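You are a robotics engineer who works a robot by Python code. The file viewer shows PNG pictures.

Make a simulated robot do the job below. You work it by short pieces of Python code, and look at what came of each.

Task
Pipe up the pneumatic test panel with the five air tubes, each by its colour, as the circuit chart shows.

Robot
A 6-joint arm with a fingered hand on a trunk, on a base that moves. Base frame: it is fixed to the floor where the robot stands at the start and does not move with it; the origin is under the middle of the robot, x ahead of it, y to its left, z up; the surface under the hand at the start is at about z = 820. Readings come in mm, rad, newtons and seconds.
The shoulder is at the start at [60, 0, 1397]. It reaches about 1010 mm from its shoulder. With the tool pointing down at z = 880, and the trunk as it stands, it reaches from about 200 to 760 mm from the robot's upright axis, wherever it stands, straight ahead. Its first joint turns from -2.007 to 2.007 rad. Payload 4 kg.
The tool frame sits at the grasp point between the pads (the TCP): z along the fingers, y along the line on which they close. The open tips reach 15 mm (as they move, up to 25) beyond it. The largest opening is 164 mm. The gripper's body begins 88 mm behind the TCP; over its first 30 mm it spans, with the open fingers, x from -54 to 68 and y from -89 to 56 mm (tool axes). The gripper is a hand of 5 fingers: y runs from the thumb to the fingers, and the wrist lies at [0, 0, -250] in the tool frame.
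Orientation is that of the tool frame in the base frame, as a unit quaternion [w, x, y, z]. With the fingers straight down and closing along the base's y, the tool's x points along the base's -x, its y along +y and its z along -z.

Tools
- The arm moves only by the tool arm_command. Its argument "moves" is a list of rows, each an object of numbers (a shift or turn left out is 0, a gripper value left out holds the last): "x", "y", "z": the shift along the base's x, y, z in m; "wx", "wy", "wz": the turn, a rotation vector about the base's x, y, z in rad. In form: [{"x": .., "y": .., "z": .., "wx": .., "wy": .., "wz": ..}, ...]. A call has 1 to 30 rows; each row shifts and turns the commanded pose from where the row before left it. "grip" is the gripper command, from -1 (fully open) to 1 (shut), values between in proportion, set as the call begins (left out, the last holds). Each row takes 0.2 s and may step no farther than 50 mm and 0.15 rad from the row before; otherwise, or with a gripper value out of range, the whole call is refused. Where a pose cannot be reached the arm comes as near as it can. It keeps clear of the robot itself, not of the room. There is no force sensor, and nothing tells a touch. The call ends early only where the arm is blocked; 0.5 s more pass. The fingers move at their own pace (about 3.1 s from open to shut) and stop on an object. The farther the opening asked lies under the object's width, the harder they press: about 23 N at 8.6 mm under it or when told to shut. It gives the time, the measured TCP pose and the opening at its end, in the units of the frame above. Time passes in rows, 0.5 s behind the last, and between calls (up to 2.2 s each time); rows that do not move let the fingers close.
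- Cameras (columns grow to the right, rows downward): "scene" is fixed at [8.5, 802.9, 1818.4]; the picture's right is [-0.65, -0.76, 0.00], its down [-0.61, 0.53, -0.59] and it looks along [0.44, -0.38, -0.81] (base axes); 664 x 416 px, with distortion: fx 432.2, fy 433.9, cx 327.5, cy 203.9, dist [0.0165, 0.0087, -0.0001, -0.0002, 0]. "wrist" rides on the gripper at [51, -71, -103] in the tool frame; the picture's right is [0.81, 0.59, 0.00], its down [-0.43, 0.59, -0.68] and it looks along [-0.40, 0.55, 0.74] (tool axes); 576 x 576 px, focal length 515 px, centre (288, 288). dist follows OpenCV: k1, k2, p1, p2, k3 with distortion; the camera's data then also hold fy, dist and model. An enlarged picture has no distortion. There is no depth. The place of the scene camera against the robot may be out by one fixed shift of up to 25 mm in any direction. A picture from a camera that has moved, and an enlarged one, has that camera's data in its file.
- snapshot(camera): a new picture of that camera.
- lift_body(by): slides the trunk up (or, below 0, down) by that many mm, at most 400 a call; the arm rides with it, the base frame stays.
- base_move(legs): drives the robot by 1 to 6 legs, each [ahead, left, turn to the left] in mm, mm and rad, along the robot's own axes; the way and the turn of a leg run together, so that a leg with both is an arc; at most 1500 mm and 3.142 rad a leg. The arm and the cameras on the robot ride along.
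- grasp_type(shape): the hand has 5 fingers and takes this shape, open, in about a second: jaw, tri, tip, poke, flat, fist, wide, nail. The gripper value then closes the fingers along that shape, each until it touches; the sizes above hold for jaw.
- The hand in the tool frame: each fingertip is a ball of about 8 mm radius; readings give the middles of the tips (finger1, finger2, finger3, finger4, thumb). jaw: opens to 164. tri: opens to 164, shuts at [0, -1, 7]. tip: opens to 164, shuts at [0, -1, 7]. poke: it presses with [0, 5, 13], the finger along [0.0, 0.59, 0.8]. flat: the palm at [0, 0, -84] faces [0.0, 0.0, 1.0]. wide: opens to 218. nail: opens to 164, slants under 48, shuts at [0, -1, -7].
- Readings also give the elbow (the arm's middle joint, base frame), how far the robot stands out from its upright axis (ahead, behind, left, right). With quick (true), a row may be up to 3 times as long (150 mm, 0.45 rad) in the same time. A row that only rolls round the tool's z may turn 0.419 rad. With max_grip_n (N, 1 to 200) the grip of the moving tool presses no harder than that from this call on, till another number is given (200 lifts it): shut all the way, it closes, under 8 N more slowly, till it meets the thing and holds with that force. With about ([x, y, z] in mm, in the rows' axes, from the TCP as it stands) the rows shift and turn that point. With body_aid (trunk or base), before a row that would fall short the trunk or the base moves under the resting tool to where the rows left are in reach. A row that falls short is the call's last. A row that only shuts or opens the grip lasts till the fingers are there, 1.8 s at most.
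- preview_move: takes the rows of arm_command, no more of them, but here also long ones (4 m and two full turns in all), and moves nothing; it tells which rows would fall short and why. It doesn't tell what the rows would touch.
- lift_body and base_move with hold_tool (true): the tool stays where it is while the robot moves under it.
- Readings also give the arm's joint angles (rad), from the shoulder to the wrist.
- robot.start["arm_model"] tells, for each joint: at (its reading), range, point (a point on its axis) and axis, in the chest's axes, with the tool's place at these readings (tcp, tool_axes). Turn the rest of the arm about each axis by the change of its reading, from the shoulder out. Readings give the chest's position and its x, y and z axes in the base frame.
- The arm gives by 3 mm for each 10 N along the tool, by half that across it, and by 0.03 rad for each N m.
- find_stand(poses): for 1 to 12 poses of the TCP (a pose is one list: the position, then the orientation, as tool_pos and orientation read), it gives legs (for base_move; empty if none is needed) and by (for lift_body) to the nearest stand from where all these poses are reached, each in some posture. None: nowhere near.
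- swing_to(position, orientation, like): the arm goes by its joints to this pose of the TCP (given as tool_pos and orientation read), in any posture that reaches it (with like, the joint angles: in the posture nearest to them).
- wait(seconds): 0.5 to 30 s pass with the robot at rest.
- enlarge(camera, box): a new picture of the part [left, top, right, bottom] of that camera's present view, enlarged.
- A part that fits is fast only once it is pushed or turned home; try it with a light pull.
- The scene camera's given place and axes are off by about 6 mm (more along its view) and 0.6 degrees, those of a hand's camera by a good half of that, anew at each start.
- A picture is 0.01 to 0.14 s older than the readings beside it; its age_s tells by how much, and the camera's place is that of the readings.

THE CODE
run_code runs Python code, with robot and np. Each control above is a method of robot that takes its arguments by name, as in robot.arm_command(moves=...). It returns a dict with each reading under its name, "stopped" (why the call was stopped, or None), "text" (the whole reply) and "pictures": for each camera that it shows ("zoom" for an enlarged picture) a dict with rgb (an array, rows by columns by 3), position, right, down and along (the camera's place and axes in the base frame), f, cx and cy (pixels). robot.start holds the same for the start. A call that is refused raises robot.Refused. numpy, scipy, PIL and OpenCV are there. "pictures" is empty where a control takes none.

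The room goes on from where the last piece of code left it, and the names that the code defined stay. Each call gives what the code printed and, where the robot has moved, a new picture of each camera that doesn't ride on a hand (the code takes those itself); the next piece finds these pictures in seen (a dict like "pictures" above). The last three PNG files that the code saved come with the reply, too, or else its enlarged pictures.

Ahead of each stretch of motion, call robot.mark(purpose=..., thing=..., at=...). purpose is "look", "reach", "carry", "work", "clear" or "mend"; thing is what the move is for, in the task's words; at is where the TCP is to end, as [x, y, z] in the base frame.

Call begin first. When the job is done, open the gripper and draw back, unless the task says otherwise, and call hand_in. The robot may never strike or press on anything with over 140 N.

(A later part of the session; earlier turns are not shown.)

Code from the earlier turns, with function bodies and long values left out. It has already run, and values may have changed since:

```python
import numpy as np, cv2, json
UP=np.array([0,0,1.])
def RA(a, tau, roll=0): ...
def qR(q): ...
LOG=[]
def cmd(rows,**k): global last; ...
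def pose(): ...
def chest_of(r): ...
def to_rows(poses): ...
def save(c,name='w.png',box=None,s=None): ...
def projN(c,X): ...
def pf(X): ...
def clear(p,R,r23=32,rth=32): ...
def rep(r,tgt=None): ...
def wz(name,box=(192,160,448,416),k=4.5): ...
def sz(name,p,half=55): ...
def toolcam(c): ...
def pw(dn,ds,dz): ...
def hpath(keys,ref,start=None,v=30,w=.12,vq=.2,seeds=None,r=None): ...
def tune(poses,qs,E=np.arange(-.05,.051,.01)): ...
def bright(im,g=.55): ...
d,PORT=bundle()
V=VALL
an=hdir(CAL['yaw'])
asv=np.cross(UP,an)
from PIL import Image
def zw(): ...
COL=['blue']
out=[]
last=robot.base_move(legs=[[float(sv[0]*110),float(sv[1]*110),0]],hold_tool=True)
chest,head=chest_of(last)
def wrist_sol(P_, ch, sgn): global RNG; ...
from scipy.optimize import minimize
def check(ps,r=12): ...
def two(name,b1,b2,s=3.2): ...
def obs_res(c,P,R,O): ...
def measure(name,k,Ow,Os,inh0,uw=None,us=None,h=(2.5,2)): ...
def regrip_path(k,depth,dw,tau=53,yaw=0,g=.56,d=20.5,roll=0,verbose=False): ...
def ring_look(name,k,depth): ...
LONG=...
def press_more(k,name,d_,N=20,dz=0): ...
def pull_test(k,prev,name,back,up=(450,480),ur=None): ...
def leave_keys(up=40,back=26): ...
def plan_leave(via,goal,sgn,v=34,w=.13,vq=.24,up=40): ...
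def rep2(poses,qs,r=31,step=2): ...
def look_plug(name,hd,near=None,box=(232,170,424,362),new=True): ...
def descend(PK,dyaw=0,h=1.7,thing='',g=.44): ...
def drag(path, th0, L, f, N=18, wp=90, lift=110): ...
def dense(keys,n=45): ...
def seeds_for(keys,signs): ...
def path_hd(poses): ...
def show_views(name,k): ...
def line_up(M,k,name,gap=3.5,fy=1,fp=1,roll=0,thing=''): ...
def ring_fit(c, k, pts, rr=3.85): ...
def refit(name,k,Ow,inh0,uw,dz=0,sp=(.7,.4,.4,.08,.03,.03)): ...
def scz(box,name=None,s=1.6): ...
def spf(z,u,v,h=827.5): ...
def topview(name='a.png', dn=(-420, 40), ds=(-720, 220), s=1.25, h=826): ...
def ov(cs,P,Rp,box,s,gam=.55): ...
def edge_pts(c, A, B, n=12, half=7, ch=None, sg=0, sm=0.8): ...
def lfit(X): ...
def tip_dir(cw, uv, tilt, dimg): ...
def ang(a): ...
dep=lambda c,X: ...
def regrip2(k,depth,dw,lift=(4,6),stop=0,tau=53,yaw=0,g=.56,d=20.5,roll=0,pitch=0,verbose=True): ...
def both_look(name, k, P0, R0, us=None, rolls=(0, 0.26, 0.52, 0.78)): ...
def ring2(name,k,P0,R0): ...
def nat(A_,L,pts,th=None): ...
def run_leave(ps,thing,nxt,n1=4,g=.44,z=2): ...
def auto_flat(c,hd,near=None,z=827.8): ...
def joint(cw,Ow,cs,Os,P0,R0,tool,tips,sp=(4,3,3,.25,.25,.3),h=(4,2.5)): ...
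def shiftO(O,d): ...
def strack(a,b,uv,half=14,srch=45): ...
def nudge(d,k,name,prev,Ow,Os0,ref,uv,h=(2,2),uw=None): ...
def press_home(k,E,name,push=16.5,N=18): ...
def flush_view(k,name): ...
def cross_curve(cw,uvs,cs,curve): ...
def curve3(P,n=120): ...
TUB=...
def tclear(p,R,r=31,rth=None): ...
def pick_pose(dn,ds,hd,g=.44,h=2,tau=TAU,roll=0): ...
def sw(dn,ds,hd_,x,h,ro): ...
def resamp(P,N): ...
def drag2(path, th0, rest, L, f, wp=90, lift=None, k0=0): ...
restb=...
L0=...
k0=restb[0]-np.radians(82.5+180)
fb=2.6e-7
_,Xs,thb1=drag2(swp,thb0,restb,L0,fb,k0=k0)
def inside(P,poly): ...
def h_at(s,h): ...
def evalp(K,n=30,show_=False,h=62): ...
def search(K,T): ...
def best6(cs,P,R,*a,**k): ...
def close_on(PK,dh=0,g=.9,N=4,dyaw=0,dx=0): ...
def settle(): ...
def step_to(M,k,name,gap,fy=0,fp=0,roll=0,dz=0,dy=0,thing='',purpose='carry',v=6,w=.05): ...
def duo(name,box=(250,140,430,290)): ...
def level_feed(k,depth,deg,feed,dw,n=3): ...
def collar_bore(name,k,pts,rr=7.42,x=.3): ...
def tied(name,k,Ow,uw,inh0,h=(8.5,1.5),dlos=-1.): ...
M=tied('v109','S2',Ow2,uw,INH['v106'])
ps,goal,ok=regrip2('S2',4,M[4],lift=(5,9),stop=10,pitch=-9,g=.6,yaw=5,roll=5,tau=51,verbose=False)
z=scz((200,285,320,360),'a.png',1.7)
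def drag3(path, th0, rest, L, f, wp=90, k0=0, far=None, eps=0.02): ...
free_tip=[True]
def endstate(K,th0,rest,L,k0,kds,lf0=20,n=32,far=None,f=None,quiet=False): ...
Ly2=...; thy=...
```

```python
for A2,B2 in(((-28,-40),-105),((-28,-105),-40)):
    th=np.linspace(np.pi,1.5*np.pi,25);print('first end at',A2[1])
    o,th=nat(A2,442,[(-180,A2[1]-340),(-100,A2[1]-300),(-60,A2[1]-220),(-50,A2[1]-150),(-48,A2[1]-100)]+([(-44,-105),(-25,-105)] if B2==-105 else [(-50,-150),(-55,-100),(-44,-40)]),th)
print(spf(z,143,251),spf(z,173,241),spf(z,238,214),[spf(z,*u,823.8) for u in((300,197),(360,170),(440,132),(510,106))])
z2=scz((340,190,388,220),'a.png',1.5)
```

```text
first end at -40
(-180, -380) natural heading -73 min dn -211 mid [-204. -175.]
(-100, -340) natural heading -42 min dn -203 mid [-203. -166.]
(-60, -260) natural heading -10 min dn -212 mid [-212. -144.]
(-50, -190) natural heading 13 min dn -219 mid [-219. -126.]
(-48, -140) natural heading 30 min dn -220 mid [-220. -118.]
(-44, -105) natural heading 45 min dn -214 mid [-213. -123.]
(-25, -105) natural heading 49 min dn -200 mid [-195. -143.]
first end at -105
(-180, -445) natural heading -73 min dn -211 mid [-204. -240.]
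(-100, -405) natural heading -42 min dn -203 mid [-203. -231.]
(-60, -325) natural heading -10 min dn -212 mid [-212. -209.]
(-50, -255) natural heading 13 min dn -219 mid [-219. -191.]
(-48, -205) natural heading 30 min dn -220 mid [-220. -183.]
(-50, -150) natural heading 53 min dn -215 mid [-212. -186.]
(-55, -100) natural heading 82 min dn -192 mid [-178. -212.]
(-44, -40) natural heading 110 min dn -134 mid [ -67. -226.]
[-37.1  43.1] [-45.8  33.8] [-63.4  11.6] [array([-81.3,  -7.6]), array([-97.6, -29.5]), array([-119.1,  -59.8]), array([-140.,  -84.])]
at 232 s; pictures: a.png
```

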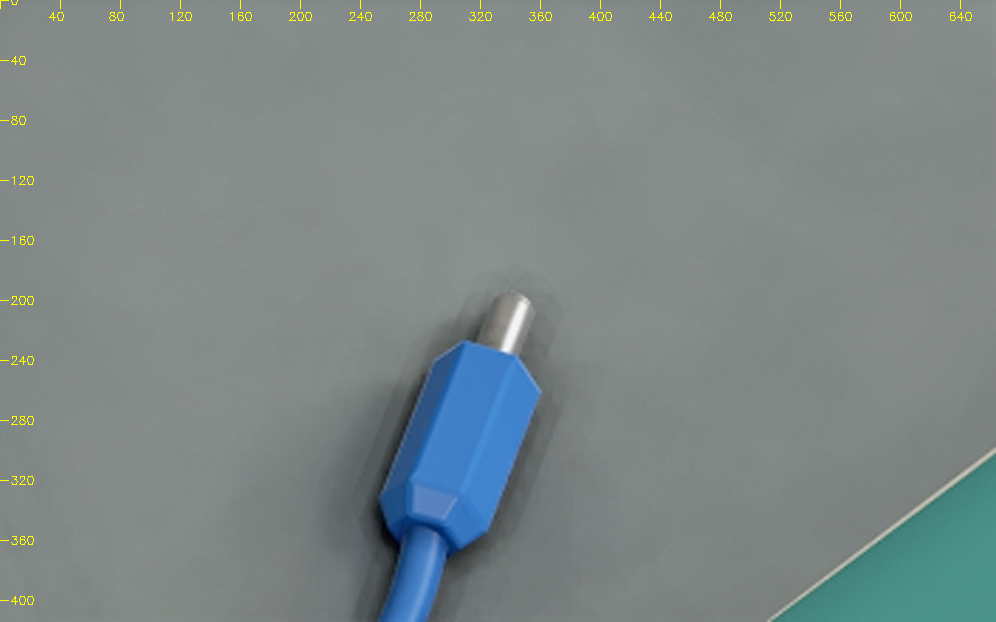

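```python
import inspect
print()
topview('b.png')
```

```text
zoom (cam, box, name=None, scale=2) | ray (c, u, v) | onz (c, u, v, z) | tri (*rs) | proj (c, p) | fk (q, full=False) | ik (p, R, q, chest, head, it=60) | ns (p) | xy (n, s, z) | RA (a, tau, roll=0) | RB (a, tau, roll=0) | allik (p, R, chest, head) | qR (q) | Rq (R) | cmd (rows, **k) | row (d=(0, 0, 0), w=(0, 0, 0)) | tcam (c, r) | onfinger (c, u, v, az, off) | sol (p, R, chest, head=0) | camR (c) | tool_from_cam (c) | pose () | chest_of (r) | fkw (q, chest, head) | to_rows (poses) | timed (dense, v=40, w=0.12, qs=None, vq=0.2) | jpath (keys, start=None, v=40, w=0.12, vq=0.2, seeds=None, r=None) | show (nm, P_, r=31, ch=None) | mosaic (cam, box, k) | keep (name, k=3) | save (c, name='w.png', box=None, s=None) | least_squares (fun, x0, jac='2-point', bounds=(-inf, inf), method='trf', ftol=1e-08, xtol=1e-08, gtol=1e-08, x_scale=None, loss='linear', f_scale=1.0, diff_step=None, tr_solver=None, tr_options=None, jac_sparsity=None, max_nfev=None, verbose=0, args=(), kwargs=None, callback=None, workers=None) | map_coordinates (input, coordinates, output=None, order=3, mode='constant', cval=0.0, prefilter=True) | gaussian_filter (input, sigma, order=0, output=None, mode='reflect', cval=0.0, truncate=4.0, *, radius=None, axes=None) | plug_edges (P, R, campos, D=None, n=10) | projN (c, X) | prep (c) | search (c, uv, nr, rad) | assoc (c, P, R, rad, D=None) | draw (c, P, R, name=None, D=None, pad=26, size=560) | flat (x, y, z, yaw) | fit_flat (c, x0, z=826.0, rads=(14, 8, 4, 3)) | guess (c, tip, back, z=826.0) | szoom (p, half=55) | port_px (c, uv, rad) | corr (c, w=None, s=None, dv=None) | bundle (quiet=False) | onn (c, u, v, dn) | pf (X) | hand_pts (r23=32, rth=32, idle=None) | clear (p, R, r23=32, rth=32) | cpath (keys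, start=None, v=40, w=0.12) | hdir (yaw) | grasp_pose (front, yaw, zc, d=18, skew=0, ytip=25.5, side=0) | rep (r, tgt=None) | wz (name, box=(192, 160, 448, 416), k=4.5) | sz (name, p, half=55) | add_flat (v, o, rads=(14, 8, 4, 3)) | fit6 (cs, P, R, rads=(20, 12, 7, 4, 3), prior=None) | toolcam (c) | describe (P, R, tips) | score (c, P, R, tol=None) | best_flat (c, x0, n=14, sp=(1.5, 1.5, 0.06)) | best6 (cs, P, R, *a, **k) | frame_from (a, up) | inhand (name, prev, n=16, show=True, sp=(0.7, 0.7, 1, 0.06, 0.06, 0.06), box=(224, 150, 416, 342)) | gp (Pw, yaw, tau, d, tip, h, roll=0) | tealmask (c) | outl (c) | overlay (a_, b_) | quick_look (name, box=(256, 200, 384, 328)) | sfit (name, P, R, **k) | ins_pose (k, gap, inh, roll=0, pitch=0, dy=0, dz=0) | hpath (keys, ref, start=None, v=30, w=0.12, vq=0.2, seeds=None, r=None) | report (poses, qs, inh=None, r23=17, rth=6, step=1) | pw (dn, ds, dz) | bump (poses, qs, eps, head=0) | tune (poses, qs, E=array([-0.05, -0.04, -0.03, -0.02, -0.01,  0.  ,  0.01,  0.02,  0.03,  0.04,  0.05])) | bright (im, g=0.55) | hexpt (x, ang, r=7.5) | manual (c, P0, R0, pts=(), lines=(), stem=(), tipend=(), sig=1.5) | bestflat_tool (v, x0=None, n=20) | f (r23=32, rth=32, idle=None) | zw () | look_flat (name, x0=(8, 0, -22, 0), box=(232, 170, 424, 362), show=True) | masks (c) | edges2 (P, R, cp) | assoc2 (c, P, R, rad) | fit_held (cs, P, R, sp=(2, 1.5, 1.5, 0.12, 0.08, 0.1), rads=(14, 8, 5, 4), P0=None, R0=None, extra=None) | draw2 (c, P, R, size=800, pad=25) | two_pts (c, tip, rear, P0, R0) | lsq (f, x, sc, **k) | mkinh (front, yaw, pitch, roll=0) | grid (c, box, s, name, step=20, gam=0.6) | anchor (c, k, uv) | pr_plug (P, R, k) | sil_stem (c, P, R, sg, x) | obs_res (c, P, R, O) | joint (cw, Ow, cs, Os, P0, R0, tool, tips, sp=(4, 3, 3, 0.25, 0.25, 0.3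), h=(4, 2.5)) | align (P, Rp, k, gap, fy=1.0, fp=1.0, dy=0, dz=0, roll=0, start=None) | views (name, k, box=(192, 100, 416, 356)) | bore_px (c, k) | hand_at (name, k, uv=None) | go (g, dw=0, v=12, w=0.07, **k) | track (a, b, uv, half=40, srch=190) | on_plane (cw, uv, k, dn) | at_depth (cw, uv, X) | hand_lm (name) | rear_shift (a, b, uv) | in_bore (name, k, Ow, dw, h=(8, 2), roll0=-10) | about (pt, rv, d, start=None) | arc (pt_tool, rv, d, n) | ring_pose (P, Rp, d, tau, yaw=0, roll=0, h=0) | plug_in_hand (name, P, Rp, n=8) | gap_now (name, k, ka, P0, R0, n=6) | pl_pts (name, k, ka, O, roll0=-5) | rel (a, b, up, ur) | tipxyz (g) | pick_pose (dn, ds, hd, g=0.44, h=2, tau=np.float64(0.6457718232379019), roll=0) | wrist_sol (P_, ch, sgn) | fam (k, side) | Rz (d) | base (ds_, dn_=0, **k) | look_plug (name, hd, near=None, box=(232, 170, 424, 362), new=True) | close_on (PK, dh=0, g=0.9, N=4, dyaw=0, dx=0) | look_held (name, show=True) | minimize (fun, x0, args=(), method=None, jac=None, hess=None, hessp=None, bounds=None, constraints=(), tol=None, callback=None, options=None) | rod (A, a0, B, L, th=None, N=24, tail=7.0) | rod_xy (A, th, L, tail=7.0) | carry_key (dn, ds, dz, hd, tau=37, roll=0) | check (ps, r=12) | two (name, b1, b2, s=3.2) | _old (c, P, R, O) | measure (name, k, Ow, Os, inh0, uw=None, us=None, h=(2.5, 2)) | regrip_path (k, depth, dw, tau=53, yaw=0, g=0.56, d=20.5, roll=0, verbose=False) | ring_look (name, k, depth) | press_home (k, E, name, push=16.5, N=18) | press_more (k, name, d_, N=20, dz=0) | pull_test (k, prev, name, back, up=(450, 480), ur=None) | leave_keys (up=40, back=26) | plan_leave (via, goal, sgn, v=34, w=0.13, vq=0.24, up=40) | rep2 (poses, qs, r=31, step=2) | run_leave (ps, thing, nxt, n1=4, g=0.44, z=2) | auto_flat (c, hd, near=None, z=827.8) |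 descend (PK, dyaw=0, h=1.7, thing='', g=0.44) | drag (path, th0, L, f, N=18, wp=90, lift=110) | dense (keys, n=45) | seeds_for (keys, signs) | path_hd (poses) | show_views (name, k) | line_up (M, k, name, gap=3.5, fy=1, fp=1, roll=0, thing='') | ring_fit (c, k, pts, rr=3.85) | refit (name, k, Ow, inh0, uw, dz=0, sp=(0.7, 0.4, 0.4, 0.08, 0.03, 0.03)) | scz (box, name=None, s=1.6) | spf (z, u, v, h=827.5) | topview (name='a.png', dn=(-420, 40), ds=(-720, 220), s=1.25, h=826) | hp (x, ang, r=7.5) | ov (cs, P, Rp, box, s, gam=0.55) | edge_pts (c, A, B, n=12, half=7, ch=None, sg=0, sm=0.8) | lfit (X) | tip_dir (cw, uv, tilt, dimg) | ang (a) | dep (c, X) | regrip2 (k, depth, dw, lift=(4, 6), stop=0, tau=53, yaw=0, g=0.56, d=20.5, roll=0, pitch=0, verbose=True) | both_look (name, k, P0, R0, us=None, rolls=(0, 0.26, 0.52, 0.78)) | ring2 (name, k, P0, R0) | nat (A_, L, pts, th=None) | _joint (cw, Ow, cs, Os, P0, R0, tool, tips, sp=(4, 3, 3, 0.25, 0.25, 0.3), h=(4, 2.5)) | shiftO (O, d) | strack (a, b, uv, half=14, srch=45) | nudge (d, k, name, prev, Ow, Os0, ref, uv, h=(2, 2), uw=None) | flush_view (k, name) | cross_curve (cw, uvs, cs, curve) | curve3 (P, n=120) | tclear (p, R, r=31, rth=None) | sw (dn, ds, hd_, x, h, ro) | resamp (P, N) | drag2 (path, th0, rest, L, f, wp=90, lift=None, k0=0) | inside (P, poly) | evalp (K, n=30, show_=False, h=62) | h_at (s, h) | _b6 (cs, P, R, n=14, sp=(1, 1, 1, 0.08, 0.05, 0.05), rads=(30, 16, 8, 4, 3)) | psearch (K, T) | settle () | step_to (M, k, name, gap, fy=0, fp=0, roll=0, dz=0, dy=0, thing='', purpose='carry', v=6, w=0.05) | duo (name, box=(250, 140, 430, 290)) | level_feed (k, depth, deg, feed, dw, n=3) | collar_bore (name, k, pts, rr=7.42, x=0.3) | tied (name, k, Ow, uw, inh0, h=(8.5, 1.5), dlos=-1.0) | drag3 (path, th0, rest, L, f, wp=90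, k0=0, far=None, eps=0.02) | endstate (K, th0, rest, L, k0, kds, lf0=20, n=32, far=None, f=None, quiet=False) | 
at 232 s; pictures: b.png
```

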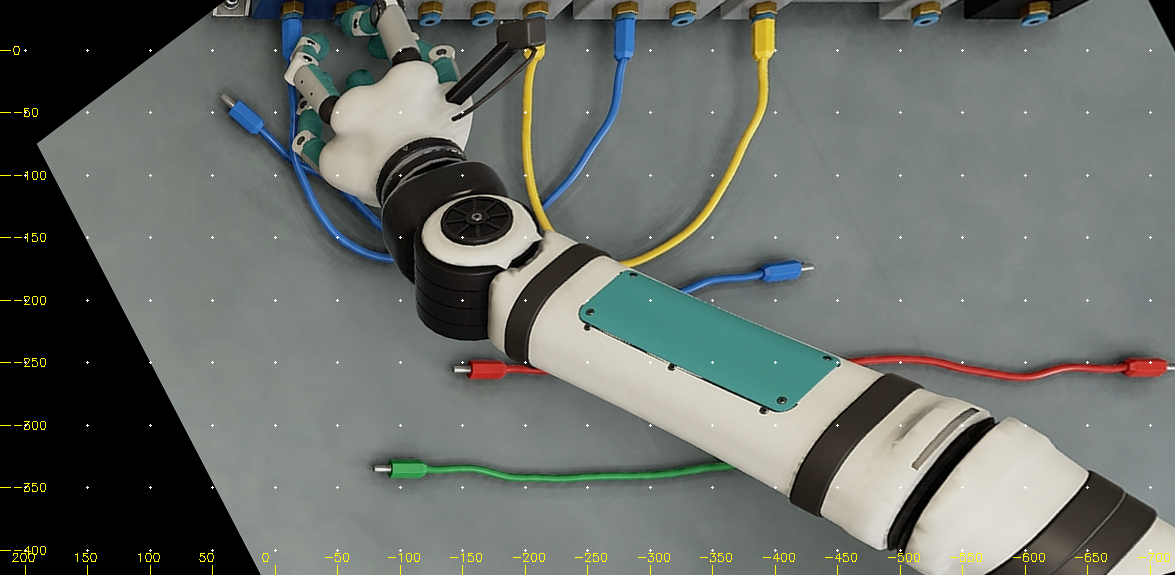

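```python
print(fb,np.round(restb,3),L0,k0)
print(TUB['b1'][::8].round(0).tolist());print(TUB['y'][::8].round(0).tolist())
print(pf(chest), pf(np.r_[last['chest_pos'] if 'chest_pos' in last else chest]), last.keys())
```

```text
2.6e-07 [4.55 4.79 4.8  4.6  4.42 4.39 4.52 4.68 4.82 4.92 4.93 4.82 4.66 4.55 4.49 4.46 4.62 4.9  4.92 4.67] 441.8391435418634 -0.034229396208160345
[[-28.0, 0.0, -1.0], [-57.0, -3.0, -6.0], [-86.0, -6.0, -13.0], [-112.0, -14.0, -23.0], [-136.0, -30.0, -32.0], [-155.0, -51.0, -41.0], [-166.0, -77.0, -49.0], [-170.0, -106.0, -52.0], [-167.0, -136.0, -50.0], [-161.0, -164.0, -45.0], [-148.0, -190.0, -37.0], [-130.0, -211.0, -29.0], [-106.0, -228.0, -20.0], [-81.0, -241.0, -11.0], [-54.0, -249.0, -4.0]]
[[-28.0, -185.0, 0.0], [-55.0, -184.0, -3.0], [-81.0, -185.0, -8.0], [-107.0, -189.0, -15.0], [-132.0, -196.0, -21.0], [-155.0, -211.0, -27.0], [-173.0, -230.0, -32.0], [-185.0, -255.0, -36.0], [-182.0, -281.0, -35.0], [-172.0, -305.0, -32.0], [-151.0, -322.0, -26.0], [-127.0, -334.0, -19.0], [-103.0, -345.0, -13.0], [-78.0, -353.0, -7.0], [-52.0, -356.0, -3.0]]
[[-718.67 -509.31  189.59]] [[-718.67 -509.31  189.59]] dict_keys(['stopped', 'text', 't', 'tool_pos', 'orientation', 'grip_width', 'shape', 'fingertips', 'joint angles', 'elbow', "joints allow a turn about the tool's z of", 'trunk travel left (down, up)', 'robot x, y, heading', 'stands out', 'chest position', 'chest axes', 'pictures'])
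at 232 s; pictures: none, as the robot has not moved
```

```python
N_=None;g_=None
for i,(rows,k,r) in enumerate(LOG):
    N_=k.get('max_grip_n',N_);g_=k.get('grip',g_);T=np.array(r['fingertips']);R=qR(r['orientation']);p=np.array(r['tool_pos']);W=T@R.T+p
    print(i,'t%.1f'%r['t'],'n%d'%len(rows),r['shape'],'g',g_,'N',N_,'sp %.0f'%np.linalg.norm(T[1]-T[2]),T[1].tolist(),'z %.1f %.1f'%(W[1,2]-820.8,W[2,2]-820.8),'tau %.0f'%np.degrees(np.arccos(-R[2,2])),pf((W[1]+W[2])/2)[0][:2].round(0).tolist())
```

```text
1 sp 25 [11.7, 10.6, 4.1] z 15.0 14.2 tau 47 [-102.0, 21.0]
11 t33.0 n3 tri g 0.45 N 11 sp 30 [15.2, 26.7, 4.5] z 7.8 9.8 tau 47 [-99.0, 13.0]
12 t35.3 n3 tri g 0.8 N 9 sp 24 [12.3, 11.6, 3.5] z 12.9 14.4 tau 47 [-99.0, 22.0]
13 t37.2 n4 tri g 0.8 N 9 sp 24 [12.3, 11.6, 3.5] z 27.1 28.5 tau 47 [-98.0, 22.0]
14 t41.7 n20 tri g 0.8 N 9 sp 23 [12.0, 10.2, 4.4] z 62.9 57.9 tau 43 [-48.0, 2.0]
15 t44.2 n10 tri g 0.8 N 9 sp 22 [12.1, 6.0, 1.7] z 12.1 10.8 tau 40 [-69.0, 8.0]
16 t46.1 n7 tri g 0.8 N 9 sp 24 [12.5, 11.4, 7.4] z 9.9 9.0 tau 35 [-97.0, 6.0]
17 t47.4 n3 tri g 0.42 N 9 sp 30 [13.4, 35.1, 3.8] z 8.6 8.5 tau 35 [-112.0, 5.0]
18 t49.4 n5 tri g 0.48 N 9 sp 33 [17.0, 24.0, 6.8] z 52.0 51.6 tau 35 [-106.0, 2.0]
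19 t53.7 n14 jaw g 0.48 N 14 sp 34 [17.2, 23.1, 6.3] z 19.4 18.8 tau 37 [-100.0, 17.0]
20 t54.7 n3 jaw g 0.48 N 14 sp 34 [17.2, 24.2, 6.5] z 7.3 8.4 tau 37 [-102.0, 19.0]
21 t55.9 n6 jaw g 0.78 N 14 sp 22 [10.8, 7.9, 2.7] z 12.7 13.0 tau 37 [-101.0, 21.0]
22 t57.7 n4 jaw g 0.78 N 14 sp 23 [11.8, 13.9, 7.1] z 30.9 31.0 tau 37 [-101.0, 20.0]
23 t62.5 n3 jaw g 0.78 N 14 sp 22 [11.5, 14.1, 6.2] z 13.8 13.3 tau 37 [-101.0, 18.0]
24 t63.5 n2 jaw g 0.52 N 4 sp 24 [11.9, 23.0, 3.0] z 11.0 10.5 tau 37 [-105.0, 14.0]
25 t64.2 n1 jaw g 0.52 N 4 sp 26 [13.1, 26.6, 6.6] z 11.8 11.5 tau 37 [-103.0, 13.0]
26 t64.8 n1 jaw g 0.44 N 4 sp 37 [19.0, 24.3, 7.0] z 12.6 11.1 tau 37 [-102.0, 14.0]
27 t65.6 n1 jaw g 0.44 N 4 sp 36 [18.1, 24.9, 5.9] z 8.9 7.9 tau 37 [-106.0, 15.0]
28 t67.0 n5 jaw g 0.9 N 4 sp 25 [12.5, 10.3, 6.7] z 9.2 9.7 tau 37 [-104.0, 16.0]
29 t68.2 n4 jaw g 0.9 N 4 sp 25 [12.5, 10.3, 6.7] z 32.9 33.4 tau 37 [-101.0, 14.0]
30 t71.5 n15 jaw g 0.9 N 4 sp 22 [11.1, 9.3, 5.8] z 57.7 55.6 tau 37 [-44.0, 2.0]
31 t82.9 n7 jaw g 0.9 N 4 sp 22 [11.1, 9.3, 5.8] z 60.4 56.8 tau 25 [-37.0, 1.0]
32 t83.7 n3 jaw g 0.9 N 4 sp 21 [11.1, 9.3, 5.8] z 62.3 59.9 tau 25 [-31.0, 1.0]
33 t84.7 n2 jaw g 0.9 N 4 sp 22 [12.1, 10.4, 7.1] z 60.1 59.3 tau 25 [-30.0, 0.0]
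34 t85.7 n2 jaw g 0.9 N 4 sp 20 [10.9, 10.0, 6.2] z 59.0 56.6 tau 25 [-28.0, 1.0]
35 t86.4 n2 jaw g 0.9 N 4 sp 21 [10.9, 10.0, 6.2] z 58.6 55.9 tau 25 [-27.0, 1.0]
36 t87.2 n2 jaw g 0.9 N 4 sp 21 [10.8, 9.8, 6.1] z 60.5 57.5 tau 25 [-24.0, -1.0]
37 t88.9 n4 jaw g 0.9 N 4 sp 23 [11.3, 8.8, 6.3] z 65.9 62.4 tau 44 [-20.0, 1.0]
38 t89.7 n2 jaw g 0.9 N 4 sp 23 [11.3, 8.8, 6.3] z 63.8 60.3 tau 44 [-17.0, 2.0]
39 t90.8 n3 jaw g 0.52 N 4 sp 33 [16.8, 22.1, 7.1] z 67.6 68.5 tau 44 [-22.0, 5.0]
40 t92.8 n8 jaw g 0.52 N 4 sp 33 [16.1, 22.8, 6.9] z 33.6 34.4 tau 55 [-42.0, -2.0]
41 t94.1 n4 jaw g 1 N 12 sp 18 [9.0, 12.9, 8.9] z 42.9 44.6 tau 55 [-31.0, -0.0]
42 t95.2 n4 jaw g 1 N 12 sp 19 [9.6, 12.0, 7.9] z 44.4 46.1 tau 55 [-28.0, -0.0]
43 t96.0 n3 jaw g 1 N 20 sp 18 [8.9, 11.9, 7.4] z 44.9 46.2 tau 55 [-24.0, 2.0]
44 t96.7 n2 jaw g 1 N 20 sp 18 [8.9, 11.9, 7.4] z 43.7 45.0 tau 55 [-22.0, 1.0]
45 t97.7 n4 jaw g 1 N 20 sp 18 [9.1, 10.5, 7.2] z 46.8 47.1 tau 55 [-24.0, 1.0]
46 t101.4 n10 jaw g 0.44 N 4 sp 36 [18.0, 25.0, 6.1] z 89.2 88.5 tau 42 [-99.0, -20.0]
47 t105.2 n9 jaw g 0.44 N 4 sp 36 [18.0, 25.0, 6.1] z 17.0 16.1 tau 37 [-123.0, -279.0]
48 t107.6 n10 jaw g 0.44 N 4 sp 36 [18.0, 25.0, 6.1] z 8.6 7.8 tau 37 [-86.0, -340.0]
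49 t109.4 n6 jaw g 0.44 N 4 sp 36 [18.0, 25.0, 6.1] z 9.1 8.4 tau 37 [-93.0, -401.0]
50 t110.8 n5 jaw g 0.44 N 4 sp 36 [18.0, 25.0, 6.1] z 8.5 7.9 tau 37 [-94.0, -372.0]
51 t112.4 n5 jaw g 0.9 N 4 sp 25 [12.2, 10.8, 7.2] z 9.1 10.3 tau 37 [-94.0, -375.0]
52 t116.3 n16 jaw g 0.9 N 4 sp 24 [12.2, 10.8, 7.2] z 56.5 56.9 tau 35 [-43.0, -254.0]
53 t117.4 n4 jaw g 0.9 N 4 sp 24 [12.2, 10.8, 7.2] z 55.8 56.1 tau 32 [-35.0, -253.0]
54 t118.6 n4 jaw g 0.9 N 4 sp 24 [12.2, 10.8, 7.2] z 54.4 54.7 tau 32 [-26.0, -253.0]
55 t120.7 n8 jaw g 0.56 N 4 sp 30 [14.7, 22.0, 7.6] z 34.8 36.2 tau 53 [-39.0, -250.0]
56 t122.9 n9 jaw g 1 N 15 sp 19 [8.7, 10.9, 6.6] z 50.6 46.5 tau 53 [-27.0, -253.0]
57 t123.8 n3 jaw g 1 N 20 sp 21 [9.2, 11.0, 6.3] z 50.4 45.6 tau 53 [-25.0, -252.0]
58 t124.9 n4 jaw g 1 N 20 sp 18 [8.3, 9.8, 6.6] z 51.7 47.6 tau 53 [-25.0, -254.0]
59 t129.8 n20 jaw g 0.44 N 4 sp 36 [17.6, 25.3, 5.9] z 29.0 28.3 tau 37 [-136.0, -356.0]
60 t131.3 n6 jaw g 0.44 N 4 sp 36 [17.6, 25.3, 5.9] z 7.4 6.7 tau 37 [-139.0, -356.0]
61 t132.9 n5 jaw g 0.9 N 4 sp 25 [12.8, 10.1, 6.4] z 9.0 9.1 tau 37 [-141.0, -350.0]
62 t134.2 n4 jaw g 0.9 N 7 sp 24 [11.6, 8.6, 6.1] z 32.8 31.7 tau 37 [-142.0, -347.0]
63 t139.8 n25 jaw g 0.9 N 7 sp 20 [9.6, 10.3, 8.4] z 56.2 55.9 tau 35 [-48.0, -185.0]
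64 t141.5 n6 jaw g 0.9 N 7 sp 21 [10.0, 9.8, 7.5] z 57.2 58.1 tau 25 [-36.0, -184.0]
65 t143.1 n5 jaw g 0.9 N 7 sp 20 [10.0, 9.8, 7.5] z 58.3 58.4 tau 25 [-26.0, -184.0]
66 t145.4 n9 jaw g 0.56 N 7 sp 22 [8.6, 25.6, 5.8] z 33.5 38.8 tau 53 [-41.0, -182.0]
67 t149.2 n14 jaw g 0.44 N 4 sp 36 [18.3, 24.9, 5.6] z 30.2 29.6 tau 37 [-118.0, -80.0]
68 t150.5 n5 jaw g 0.44 N 4 sp 36 [18.3, 24.9, 5.6] z 8.6 8.0 tau 37 [-121.0, -74.0]
69 t152.0 n5 jaw g 0.9 N 4 sp 26 [13.4, 11.1, 6.7] z 8.1 7.8 tau 37 [-119.0, -75.0]
70 t155.7 n16 jaw g 0.9 N 4 sp 21 [11.4, 10.6, 6.6] z 59.1 58.9 tau 33 [-44.0, -185.0]
71 t157.2 n6 jaw g 0.9 N 4 sp 21 [11.4, 10.6, 6.6] z 63.5 62.5 tau 25 [-37.0, -184.0]
72 t158.0 n2 jaw g 0.9 N 4 sp 21 [11.4, 10.6, 6.6] z 58.8 57.8 tau 25 [-35.0, -185.0]
73 t158.7 n2 jaw g 0.9 N 4 sp 20 [10.5, 11.1, 7.0] z 58.5 58.1 tau 25 [-30.0, -184.0]
74 t159.9 n4 jaw g 0.9 N 4 sp 14 [8.0, 9.9, 4.6] z 68.5 67.8 tau 25 [-26.0, -185.0]
75 t162.0 n9 jaw g 0.56 N 4 sp 30 [14.1, 21.3, 7.2] z 45.5 46.2 tau 53 [-44.0, -186.0]
76 t162.9 n3 jaw g 0.56 N 4 sp 30 [14.1, 21.3, 7.2] z 30.9 31.6 tau 53 [-43.0, -181.0]
77 t164.8 n7 jaw g 1 N 15 sp 21 [9.4, 12.0, 6.6] z 48.0 47.8 tau 53 [-31.0, -182.0]
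78 t166.3 n5 jaw g 1 N 20 sp 21 [9.4, 12.0, 6.6] z 48.1 48.0 tau 53 [-22.0, -183.0]
79 t167.5 n4 jaw g 1 N 20 sp 20 [9.8, 10.4, 5.6] z 49.2 48.6 tau 54 [-23.0, -183.0]
80 t173.0 n19 jaw g 0.44 N 4 sp 36 [17.5, 25.1, 6.5] z 24.8 25.0 tau 37 [-173.0, -485.0]
81 t174.2 n4 jaw g 0.44 N 4 sp 36 [17.5, 25.1, 6.5] z 9.9 10.1 tau 37 [-174.0, -483.0]
82 t175.5 n5 jaw g 0.9 N 4 sp 25 [11.9, 9.6, 6.5] z 7.6 8.2 tau 37 [-176.0, -486.0]
83 t179.4 n16 jaw g 0.9 N 4 sp 25 [11.9, 9.6, 6.5] z 59.4 59.4 tau 35 [-41.0, -357.0]
84 t180.3 n4 jaw g 0.9 N 4 sp 25 [11.9, 9.6, 6.5] z 54.9 54.9 tau 35 [-35.0, -358.0]
85 t182.8 n2 jaw g 0.9 N 4 sp 25 [11.9, 9.6, 6.5] z 55.3 55.3 tau 35 [-36.0, -357.0]
86 t184.5 n5 jaw g 0.9 N 4 sp 26 [12.4, 11.2, 6.3] z 56.1 55.7 tau 35 [-27.0, -358.0]
87 t186.8 n8 jaw g 0.56 N 4 sp 31 [14.9, 19.2, 6.3] z 41.6 39.8 tau 53 [-39.0, -356.0]
88 t189.9 n10 jaw g 1 N 18 sp 19 [9.4, 15.0, 6.2] z 45.7 48.1 tau 53 [-25.0, -356.0]
89 t190.9 n4 jaw g 1 N 18 sp 21 [11.3, 14.3, 5.9] z 46.3 49.2 tau 53 [-27.0, -357.0]
90 t196.0 n20 jaw g 0.44 N 4 sp 38 [19.1, 24.1, 7.2] z 27.1 27.2 tau 37 [-160.0, 68.0]
91 t197.3 n5 jaw g 0.44 N 4 sp 38 [19.1, 24.1, 7.2] z 8.8 9.0 tau 37 [-157.0, 67.0]
92 t198.8 n5 jaw g 0.9 N 4 sp 25 [13.3, 10.0, 5.8] z 8.4 8.8 tau 37 [-158.0, 70.0]
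93 t211.4 n17 jaw g 0.9 N 4 sp 14 [7.1, 10.5, 7.4] z 49.6 51.3 tau 45 [-44.0, -41.0]
94 t214.9 n12 jaw g 0.44 N 4 sp 36 [17.5, 24.5, 6.6] z 28.6 26.4 tau 37 [-56.0, 73.0]
95 t218.2 n14 jaw g 0.44 N 4 sp 36 [18.0, 25.4, 6.1] z 10.9 11.0 tau 37 [-170.0, 79.0]
96 t219.8 n6 jaw g 0.44 N 4 sp 36 [18.0, 25.4, 6.1] z 7.1 7.5 tau 37 [-167.0, 73.0]
97 t221.1 n5 jaw g 0.9 N 4 sp 25 [13.3, 9.6, 6.9] z 8.0 7.4 tau 37 [-167.0, 79.0]
98 t224.0 n12 jaw g 0.9 N 4 sp 25 [12.6, 9.5, 5.6] z 61.7 60.2 tau 51 [-115.0, 15.0]
99 t226.2 n9 jaw g 0.9 N 4 sp 22 [10.7, 9.5, 6.3] z 50.6 51.1 tau 47 [-44.0, -38.0]
100 t227.1 n3 jaw g 0.9 N 4 sp 22 [10.7, 9.5, 6.3] z 53.0 53.5 tau 47 [-36.0, -39.0]
101 t228.1 n3 jaw g 0.9 N 4 sp 22 [10.7, 9.5, 6.3] z 54.5 55.0 tau 47 [-32.0, -41.0]
102 t229.3 n3 jaw g 0.9 N 4 sp 22 [10.7, 9.5, 6.3] z 58.3 57.3 tau 42 [-30.0, -41.0]
103 t230.1 n3 jaw g 0.9 N 4 sp 22 [10.7, 9.5, 6.3] z 60.8 59.6 tau 36 [-27.0, -41.0]
104 t232.0 n7 jaw g 0.6 N 4 sp 29 [15.4, 20.0, 7.5] z 44.6 48.2 tau 51 [-43.0, -38.0]
at 232 s; pictures: none, as the robot has not moved
```

```python
COL[0]='blue'
goal=pick_pose(-178.5,-399.5,-78,h=22,tau=np.radians(39))
chest,head=chest_of(last)
poses,qs=plan_leave([pw(-130,-210,45)],goal,-1)
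rep2(poses,qs)
print([tclear(*P_,31)[:3] for P_ in poses[::2]])
print(tclear(*pick_pose(-178.5,-399.5,-78,h=1,tau=np.radians(39)),31))
ps=tune(poses,qs,np.arange(-.02,.021,.004))
```

```text
goal joints [-0.92  0.6   0.    1.81  2.42 -1.12  2.35]
0 [-31. -39.   6.] tau 51 [ 1.8  -0.51  1.88] (np.float64(1.5), 'f4', 'S1') low 31
2 [-51. -39.  30.] tau 51 [ 1.91 -0.62  1.78] (np.float64(27.0), 'f4', 'S1') low 56
4 [-74. -74.  45.] tau 45 [ 2.15 -0.84  1.67] (np.float64(61.5), 'f4', 'S1') low 73
6 [-100. -135.   45.] tau 42 [ 2.24 -0.92  1.69] (np.float64(77.7), 'th', 'VB') low 74
8 [-125. -196.   45.] tau 39 [ 2.3  -0.99  1.72] (np.float64(78.1), 'f4', 'VB') low 74
10 [-146. -259.   41.] tau 38 [ 2.36 -1.06  1.81] (np.float64(91.8), 'f4', 'SP') low 69
12 [-161. -320.   25.] tau 38 [ 2.4  -1.1   1.96] (np.float64(100.4), 'f4', 'SP') low 54
14 [-169. -374.    7.] tau 38 [ 2.41 -1.12  2.14] (np.float64(93.2), 'f4', 'R1') low 36
16 [-174. -411.   -8.] tau 39 [ 2.42 -1.12  2.32] (np.float64(90.7), 'f4', 'R1') low 22
17 [-174. -419.  -11.] tau 39 [ 2.42 -1.12  2.35] (np.float64(92.7), 'f4', 'R1') low 19
[(np.float64(-2.6), 'f3', 'b1'), (np.float64(12.8), 'f3', 'b1'), (np.float64(49.4), 'f3', 'b1'), (np.float64(50.6), 'f2', 'y'), (np.float64(39.4), 'f3', 'y'), (np.float64(43.3), 'f3', 'y'), (np.float64(29.9), 'f3', 'y'), (np.float64(14.7), 'f3', 'y'), (np.float64(14.1), 'f3', 'y')]
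(np.float64(7.2), 'f3', 'y', [-145.0, -325.0, -24.0], [-10.0, -15.0, 5.0])
ok eps [-0.02, -0.016, -0.012, -0.008, -0.004, 0.0, 0.004, 0.008, 0.012, 0.016, 0.02]
at 232 s; pictures: scene
```

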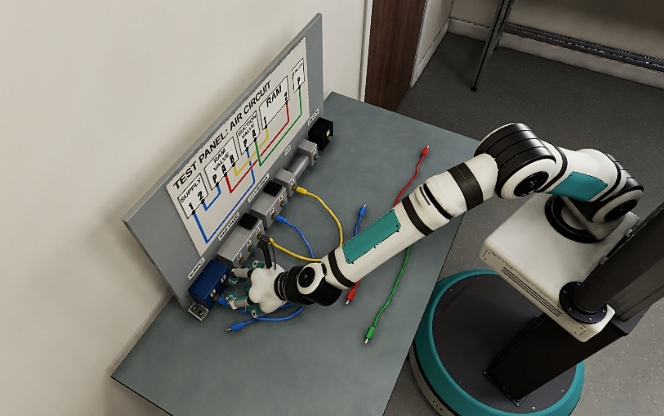

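```python
p,R=pose();a_=R@[0,-1,0.];a_[2]=0;a_/=np.linalg.norm(a_)
qg=wrist_sol(goal,chest,-1)
poses,qs=hpath([(p+UP*14-an*3-asv*2,R),(p-an*24-asv*12+UP*40,RA(a_,np.radians(49))),pw(-130,-210,45),goal],np.array([0,0,7.]),seeds=[None,None,None,qg],v=36,w=.13,vq=.24)
print([tclear(*P_,26)[:3] for P_ in poses[:5]],[clear(*P_,26,26) for P_ in poses[:4]])
rows=to_rows(poses);t=robot.preview_move(moves=rows)['text'];print(len(rows),t[:22])
if t.startswith('every'):
    robot.mark(purpose='mend',thing='second blue tube: right plug, to draw the tube back from under the first loop',at=goal[0].tolist())
    r=cmd(rows[:3]);r=cmd(rows[3:],grip=.44,max_grip_n=4) if False else cmd(rows[3:],grip=.44,max_grip_n=4);rep(r,goal);settle()
    PK=look_plug('m1',-78);topview('b.png')
```

```text
[(np.float64(0.2), 'f3', 'b1'), (np.float64(8.7), 'f3', 'b1'), (np.float64(25.9), 'f3', 'b1'), (np.float64(43.1), 'f3', 'b1'), (np.float64(62.9), 'f3', 'b1')] [(np.float64(3.3), 'f4', 'S1'), (np.float64(13.6), 'f4', 'S1'), (np.float64(31.5), 'f3', 'S1'), (np.float64(51.5), 'f4', 'S1')]
16 every row is in reach

t 236.1 stop None tcp [542.8   73.65 869.6 ] cam-tcp [542.73  73.67 871.71] w 45.3 q [-0.92, 0.59, 0.0, 1.812, 2.419, -1.122, 2.356]
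 tips [17.5, 24.7, 6.6] [-17.7, 24.3, 5.7] [-0.4, -30.7, 6.4]
 err [-1.34 -0.17  1.2 ] rot(mrad) [-2.26  2.28 -3.34]
score 73 pinch place pf [-179.  -394.3  -48.4] heading,pitch,roll [-83.    0.   -0.4]
 tips rel. to pinch place (fwd,left,up) [[6.7, -18.9, 23.0], [3.6, 16.2, 23.8]] hand yaw off 4.9
at 236 s; pictures: scene, a.png, b.png
```

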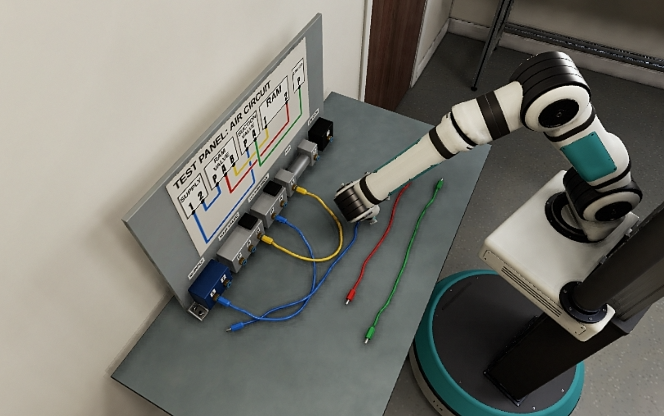

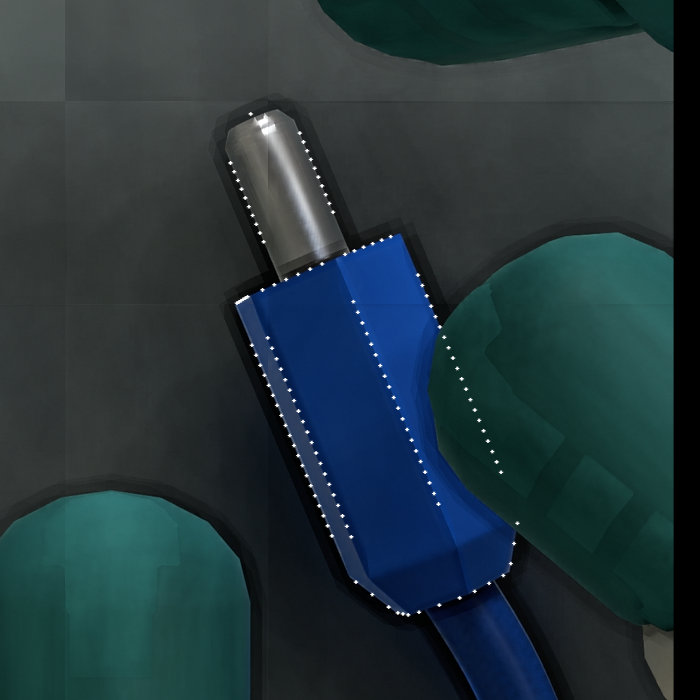

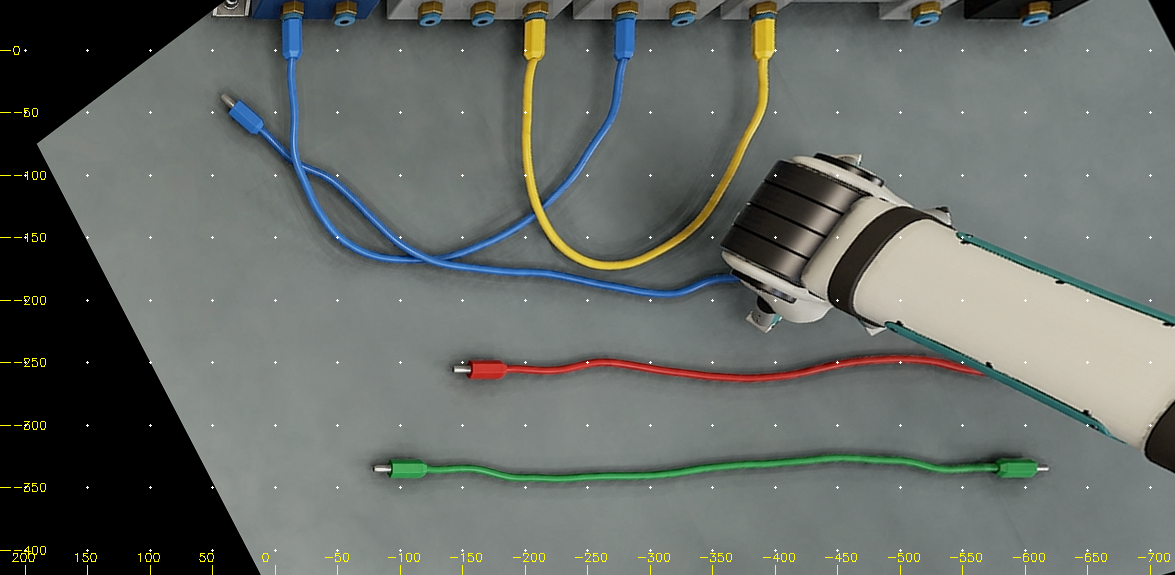

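```python
descend(PK,0,h=0.5,thing='second blue tube: right plug');settle();PK=look_plug('m2',-83);print(zw())
```

```text
t 237.5 stop None tcp [542.94  78.01 849.1 ] cam-tcp [543.28  77.87 849.01] w 45.9 q [-0.909, 0.644, 0.0, 1.773, 2.47, -1.114, 2.4]
 tips [18.5, 24.1, 6.4] [-17.7, 24.3, 5.7] [-0.4, -30.7, 6.4]
 err [ 0.9  -0.24 -0.2 ] rot(mrad) [-4.71 -3.01  3.84]
score 86 pinch place pf [-178.1 -394.8  -48.9] heading,pitch,roll [-82.5   0.2  -0.2]
 tips rel. to pinch place (fwd,left,up) [[0.1, -18.5, 1.7], [-0.3, 17.7, 2.3]] hand yaw off -0.3
[849.6 829.3 829.8 849.5 862.5]
at 238 s; pictures: scene, a.png
```

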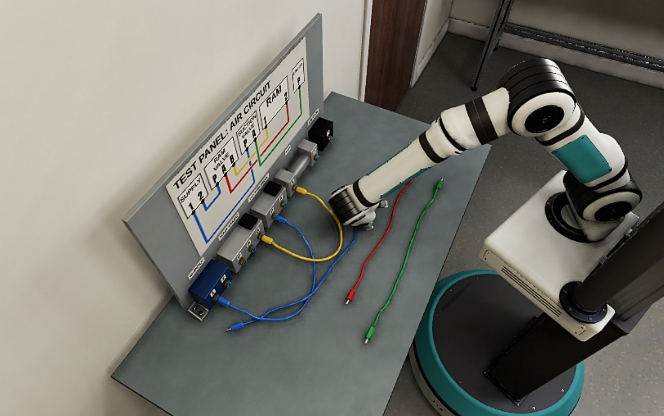

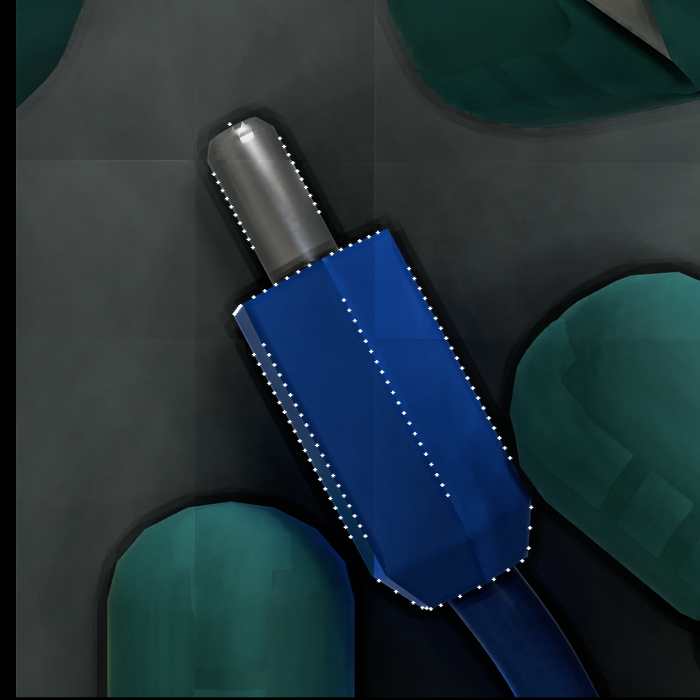

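```python
def tips_over(name,P_=None,s=.8,box=None):
    c=toolcam(V[name]);im=bright(V[name]['rgb'],.6).copy()
    for i,t in enumerate(V[name]['tips']):
        u=projN(c,t[None])[0];d=(t-c['position'])@c['along'];cv2.circle(im,(int(u[0]),int(u[1])),int(8*c['f']/d),(255,255,0),2);cv2.circle(im,(int(u[0]),int(u[1])),4,(255,0,0),-1)
    return im
save(tips_over('m2'),'a.png',s=.8)
```

```text
at 238 s; pictures: a.png
```

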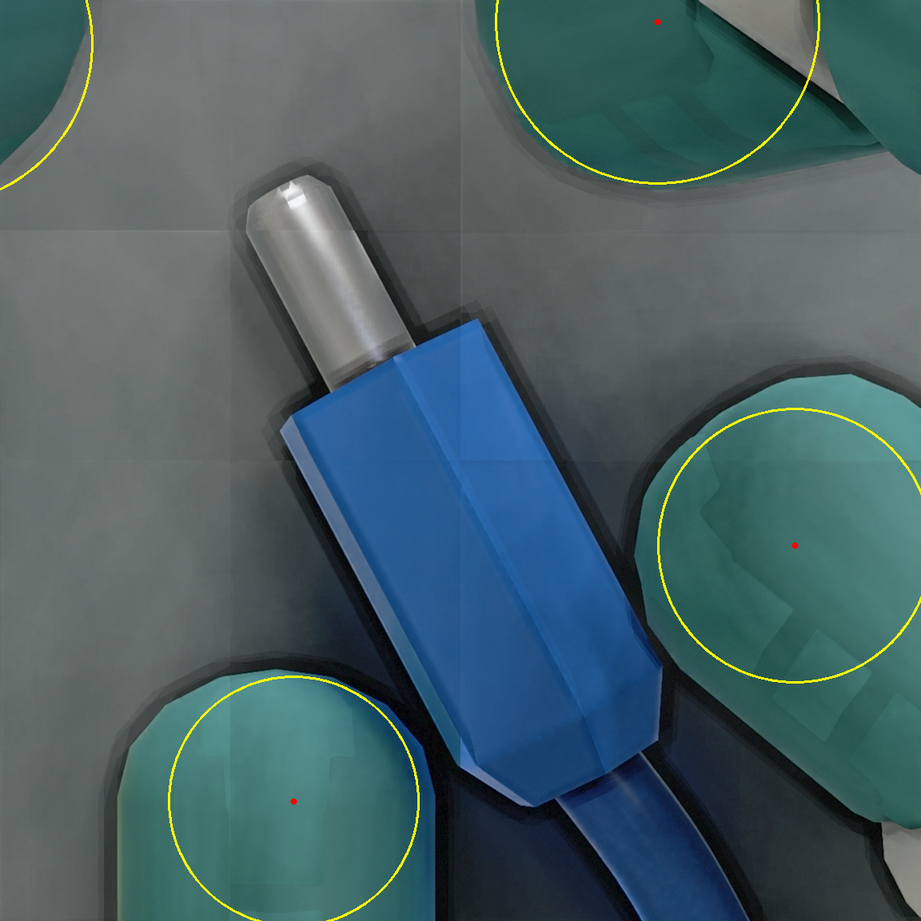

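```python
cur=np.array([(-179,-388),(-184,-356),(-195,-316),(-190,-276),(-179,-220),(-173,-140),(-160,-108),(-132,-76),(-104,-44),(-94,-20),(-62,10)],float)
C_=curve3(cur,200);Lc=np.linalg.norm(np.diff(C_,axis=0),axis=1).sum();print(Lc)
X0=resamp(C_,20);print(X0.shape);d_=np.diff(X0,axis=0);thR=np.unwrap(np.arctan2(d_[:,1],d_[:,0]));restR=restb[::-1]-np.pi;print(np.degrees(thR).round(0),np.degrees(restR).round(0))
kR=thR[0]-np.radians(-83+180)
def plot(Xs,name='a.png',extra=()):
    im=np.full((575,1175,3),235,np.uint8);px=lambda P:np.c_[(220-np.array(P)[:,1])*1.25,(40-np.array(P)[:,0])*1.25].astype(np.int32)
    for t,c_ in zip(TUB,[(60,60,255),(200,180,0),(0,160,255),(255,0,0),(0,160,0)]): cv2.polylines(im,[px(TUB[t])],False,c_,3)
    for P,c_ in extra: cv2.polylines(im,[px(P)],False,c_,3)
    for i,X in enumerate(Xs): cv2.polylines(im,[px(X)],False,[(0,0,0),(255,0,255),(0,140,140),(255,120,0),(120,120,120),(90,0,160)][i%6],2)
    Image.fromarray(im).save(name)
EX=[([(-255,-145),(-250,-260),(-262,-380),(-247,-500),(-260,-600),(-253,-720)],(255,0,0)),([(-335,-80),(-340,-250),(-328,-450),(-334,-620)],(0,160,0))]
out=[X0]
for K in([(-178,-395,-83),(-225,-450,-95),(-232,-525,-92)],[(-178,-395,-83),(-240,-430,-100),(-298,-495,-105)],[(-178,-395,-83),(-270,-400,-105),(-370,-440,-118)]):
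    D=dense(K,24);P=np.c_[D,np.interp(np.arange(24),[0,5,24],[20,150,150])];Ms,Fs,Hs,Xs,th=drag3(P,thR,restR,Lc,fb,k0=kR);out.append(Xs[-1]);print(Ms[::3].round(1),'L rear',Xs[-1][-1].round(0),'heading',np.degrees(th[-2:]).round(0))
plot(out,extra=EX)
```

```text
442.1224277003365
Traceback (most recent call last):
  File "code266", line 3, in <module>
    X0=resamp(C_,20);print(X0.shape);d_=np.diff(X0,axis=0);thR=np.unwrap(np.arctan2(d_[:,1],d_[:,0]));restR=restb[::-1]-np.pi;print(np.degrees(thR).round(0),np.degrees(restR).round(0))
                           ^^^^^^^^
AttributeError: 'tuple' object has no attribute 'shape'
at 238 s; pictures: none, as the robot has not moved
```

```python
thR,Lc=resamp(cur,20);thR=np.array(thR);thR=thR-2*np.pi*np.round((thR[0]-1.7)/(2*np.pi));restR=restb[::-1]-np.pi;print(np.degrees(thR).round(0),np.degrees(restR).round(0),Lc)
kR=thR[0]-np.radians(-83+180)
def plot(Xs,name='a.png',extra=()):
    im=np.full((575,1175,3),235,np.uint8);px=lambda P:np.c_[(220-np.array(P)[:,1])*1.25,(40-np.array(P)[:,0])*1.25].astype(np.int32)
    for t,c_ in zip(TUB,[(60,60,255),(200,180,0),(0,160,255),(255,0,0),(0,160,0)]): cv2.polylines(im,[px(TUB[t])],False,c_,3)
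    for P,c_ in extra: cv2.polylines(im,[px(P)],False,c_,3)
    for i,X in enumerate(Xs): cv2.polylines(im,[px(X)],False,[(0,0,0),(255,0,255),(0,140,140),(255,120,0),(120,120,120),(90,0,160)][i%6],2)
    Image.fromarray(im).save(name)
EX=[([(-255,-145),(-250,-260),(-262,-380),(-247,-500),(-260,-600),(-253,-720)],(255,0,0)),([(-335,-80),(-340,-250),(-328,-450),(-334,-620)],(0,160,0))]
out=[cur]
for K in([(-178,-395,-83),(-215,-450,-95),(-225,-525,-92)],[(-178,-395,-83),(-240,-430,-100),(-298,-495,-105)],[(-178,-395,-83),(-270,-400,-105),(-370,-440,-118)]):
    D=dense(K,24);P=np.c_[D,np.interp(np.arange(24),[0,5,24],[20,150,150])];Ms,Fs,Hs,Xs,th=drag3(P,thR,restR,Lc,fb,k0=kR);out.append(Xs[-1]);print(Ms[::3].round(1),'L rear',Xs[-1][-1].round(0),'heading',np.degrees(th[-2:]).round(0))
plot(out,extra=EX)
```

```text
[ 96. 107. 106.  92.  80.  77.  78.  83.  88.  88.  84.  75.  64.  51.  45.  45.  57.  68.  58.  27.] [ 87. 102. 101.  85.  75.  77.  81.  87.  96. 103. 102.  96.  88.  79.  71.  73.  83.  95.  95.  81.] 444.2318745799168
[-0.4 -2.4 -2.6 -2.6 -2.6 -2.6 -2.6 -2.7] L rear [-119.  -94.] heading [80. 66.]
[-0.4 -2.4 -2.7 -2.8 -3.  -3.  -2.9 -2.8] L rear [-118.  -89.] heading [72. 58.]
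[-0.4 -2.6 -3.1 -3.5 -3.8 -3.5 -3.1 -2.7] L rear [-115.  -75.] heading [63. 49.]
at 238 s; pictures: a.png
```

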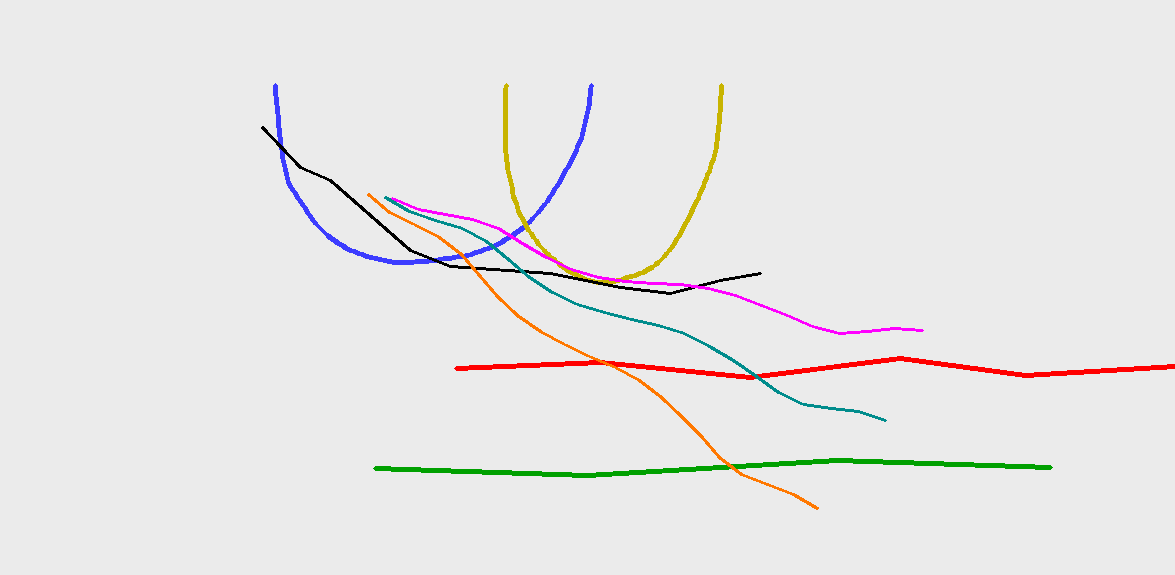

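```python
robot.mark(purpose='mend',thing='second blue tube: pinch its right plug',at=pose()[0].tolist())
r=close_on(PK,dh=2.0);settle();c=wz('m3',(208,150,416,358),5.54);save(tips_over('m3'),'a.png',s=.8)
```

```text
t 239.0 stop None tcp [541.92  87.26 839.1 ] cam-tcp [544.54  87.32 840.33] w 12.4 q [-0.923, 0.668, 0.0, 1.759, 2.475, -1.11, 2.416]
 tips [12.3, 9.3, 6.3] [-12.6, 9.0, 5.8] [-0.7, -12.2, 4.7]
[[9.8, -3.3, 4.8], [12.3, 9.3, 6.3], [-12.6, 9.0, 5.8], [-11.1, -4.0, 4.8], [-0.7, -12.2, 4.7]] [838.4 829.6 830.3 839.  844. ]
at 239 s; pictures: scene, a.png
```

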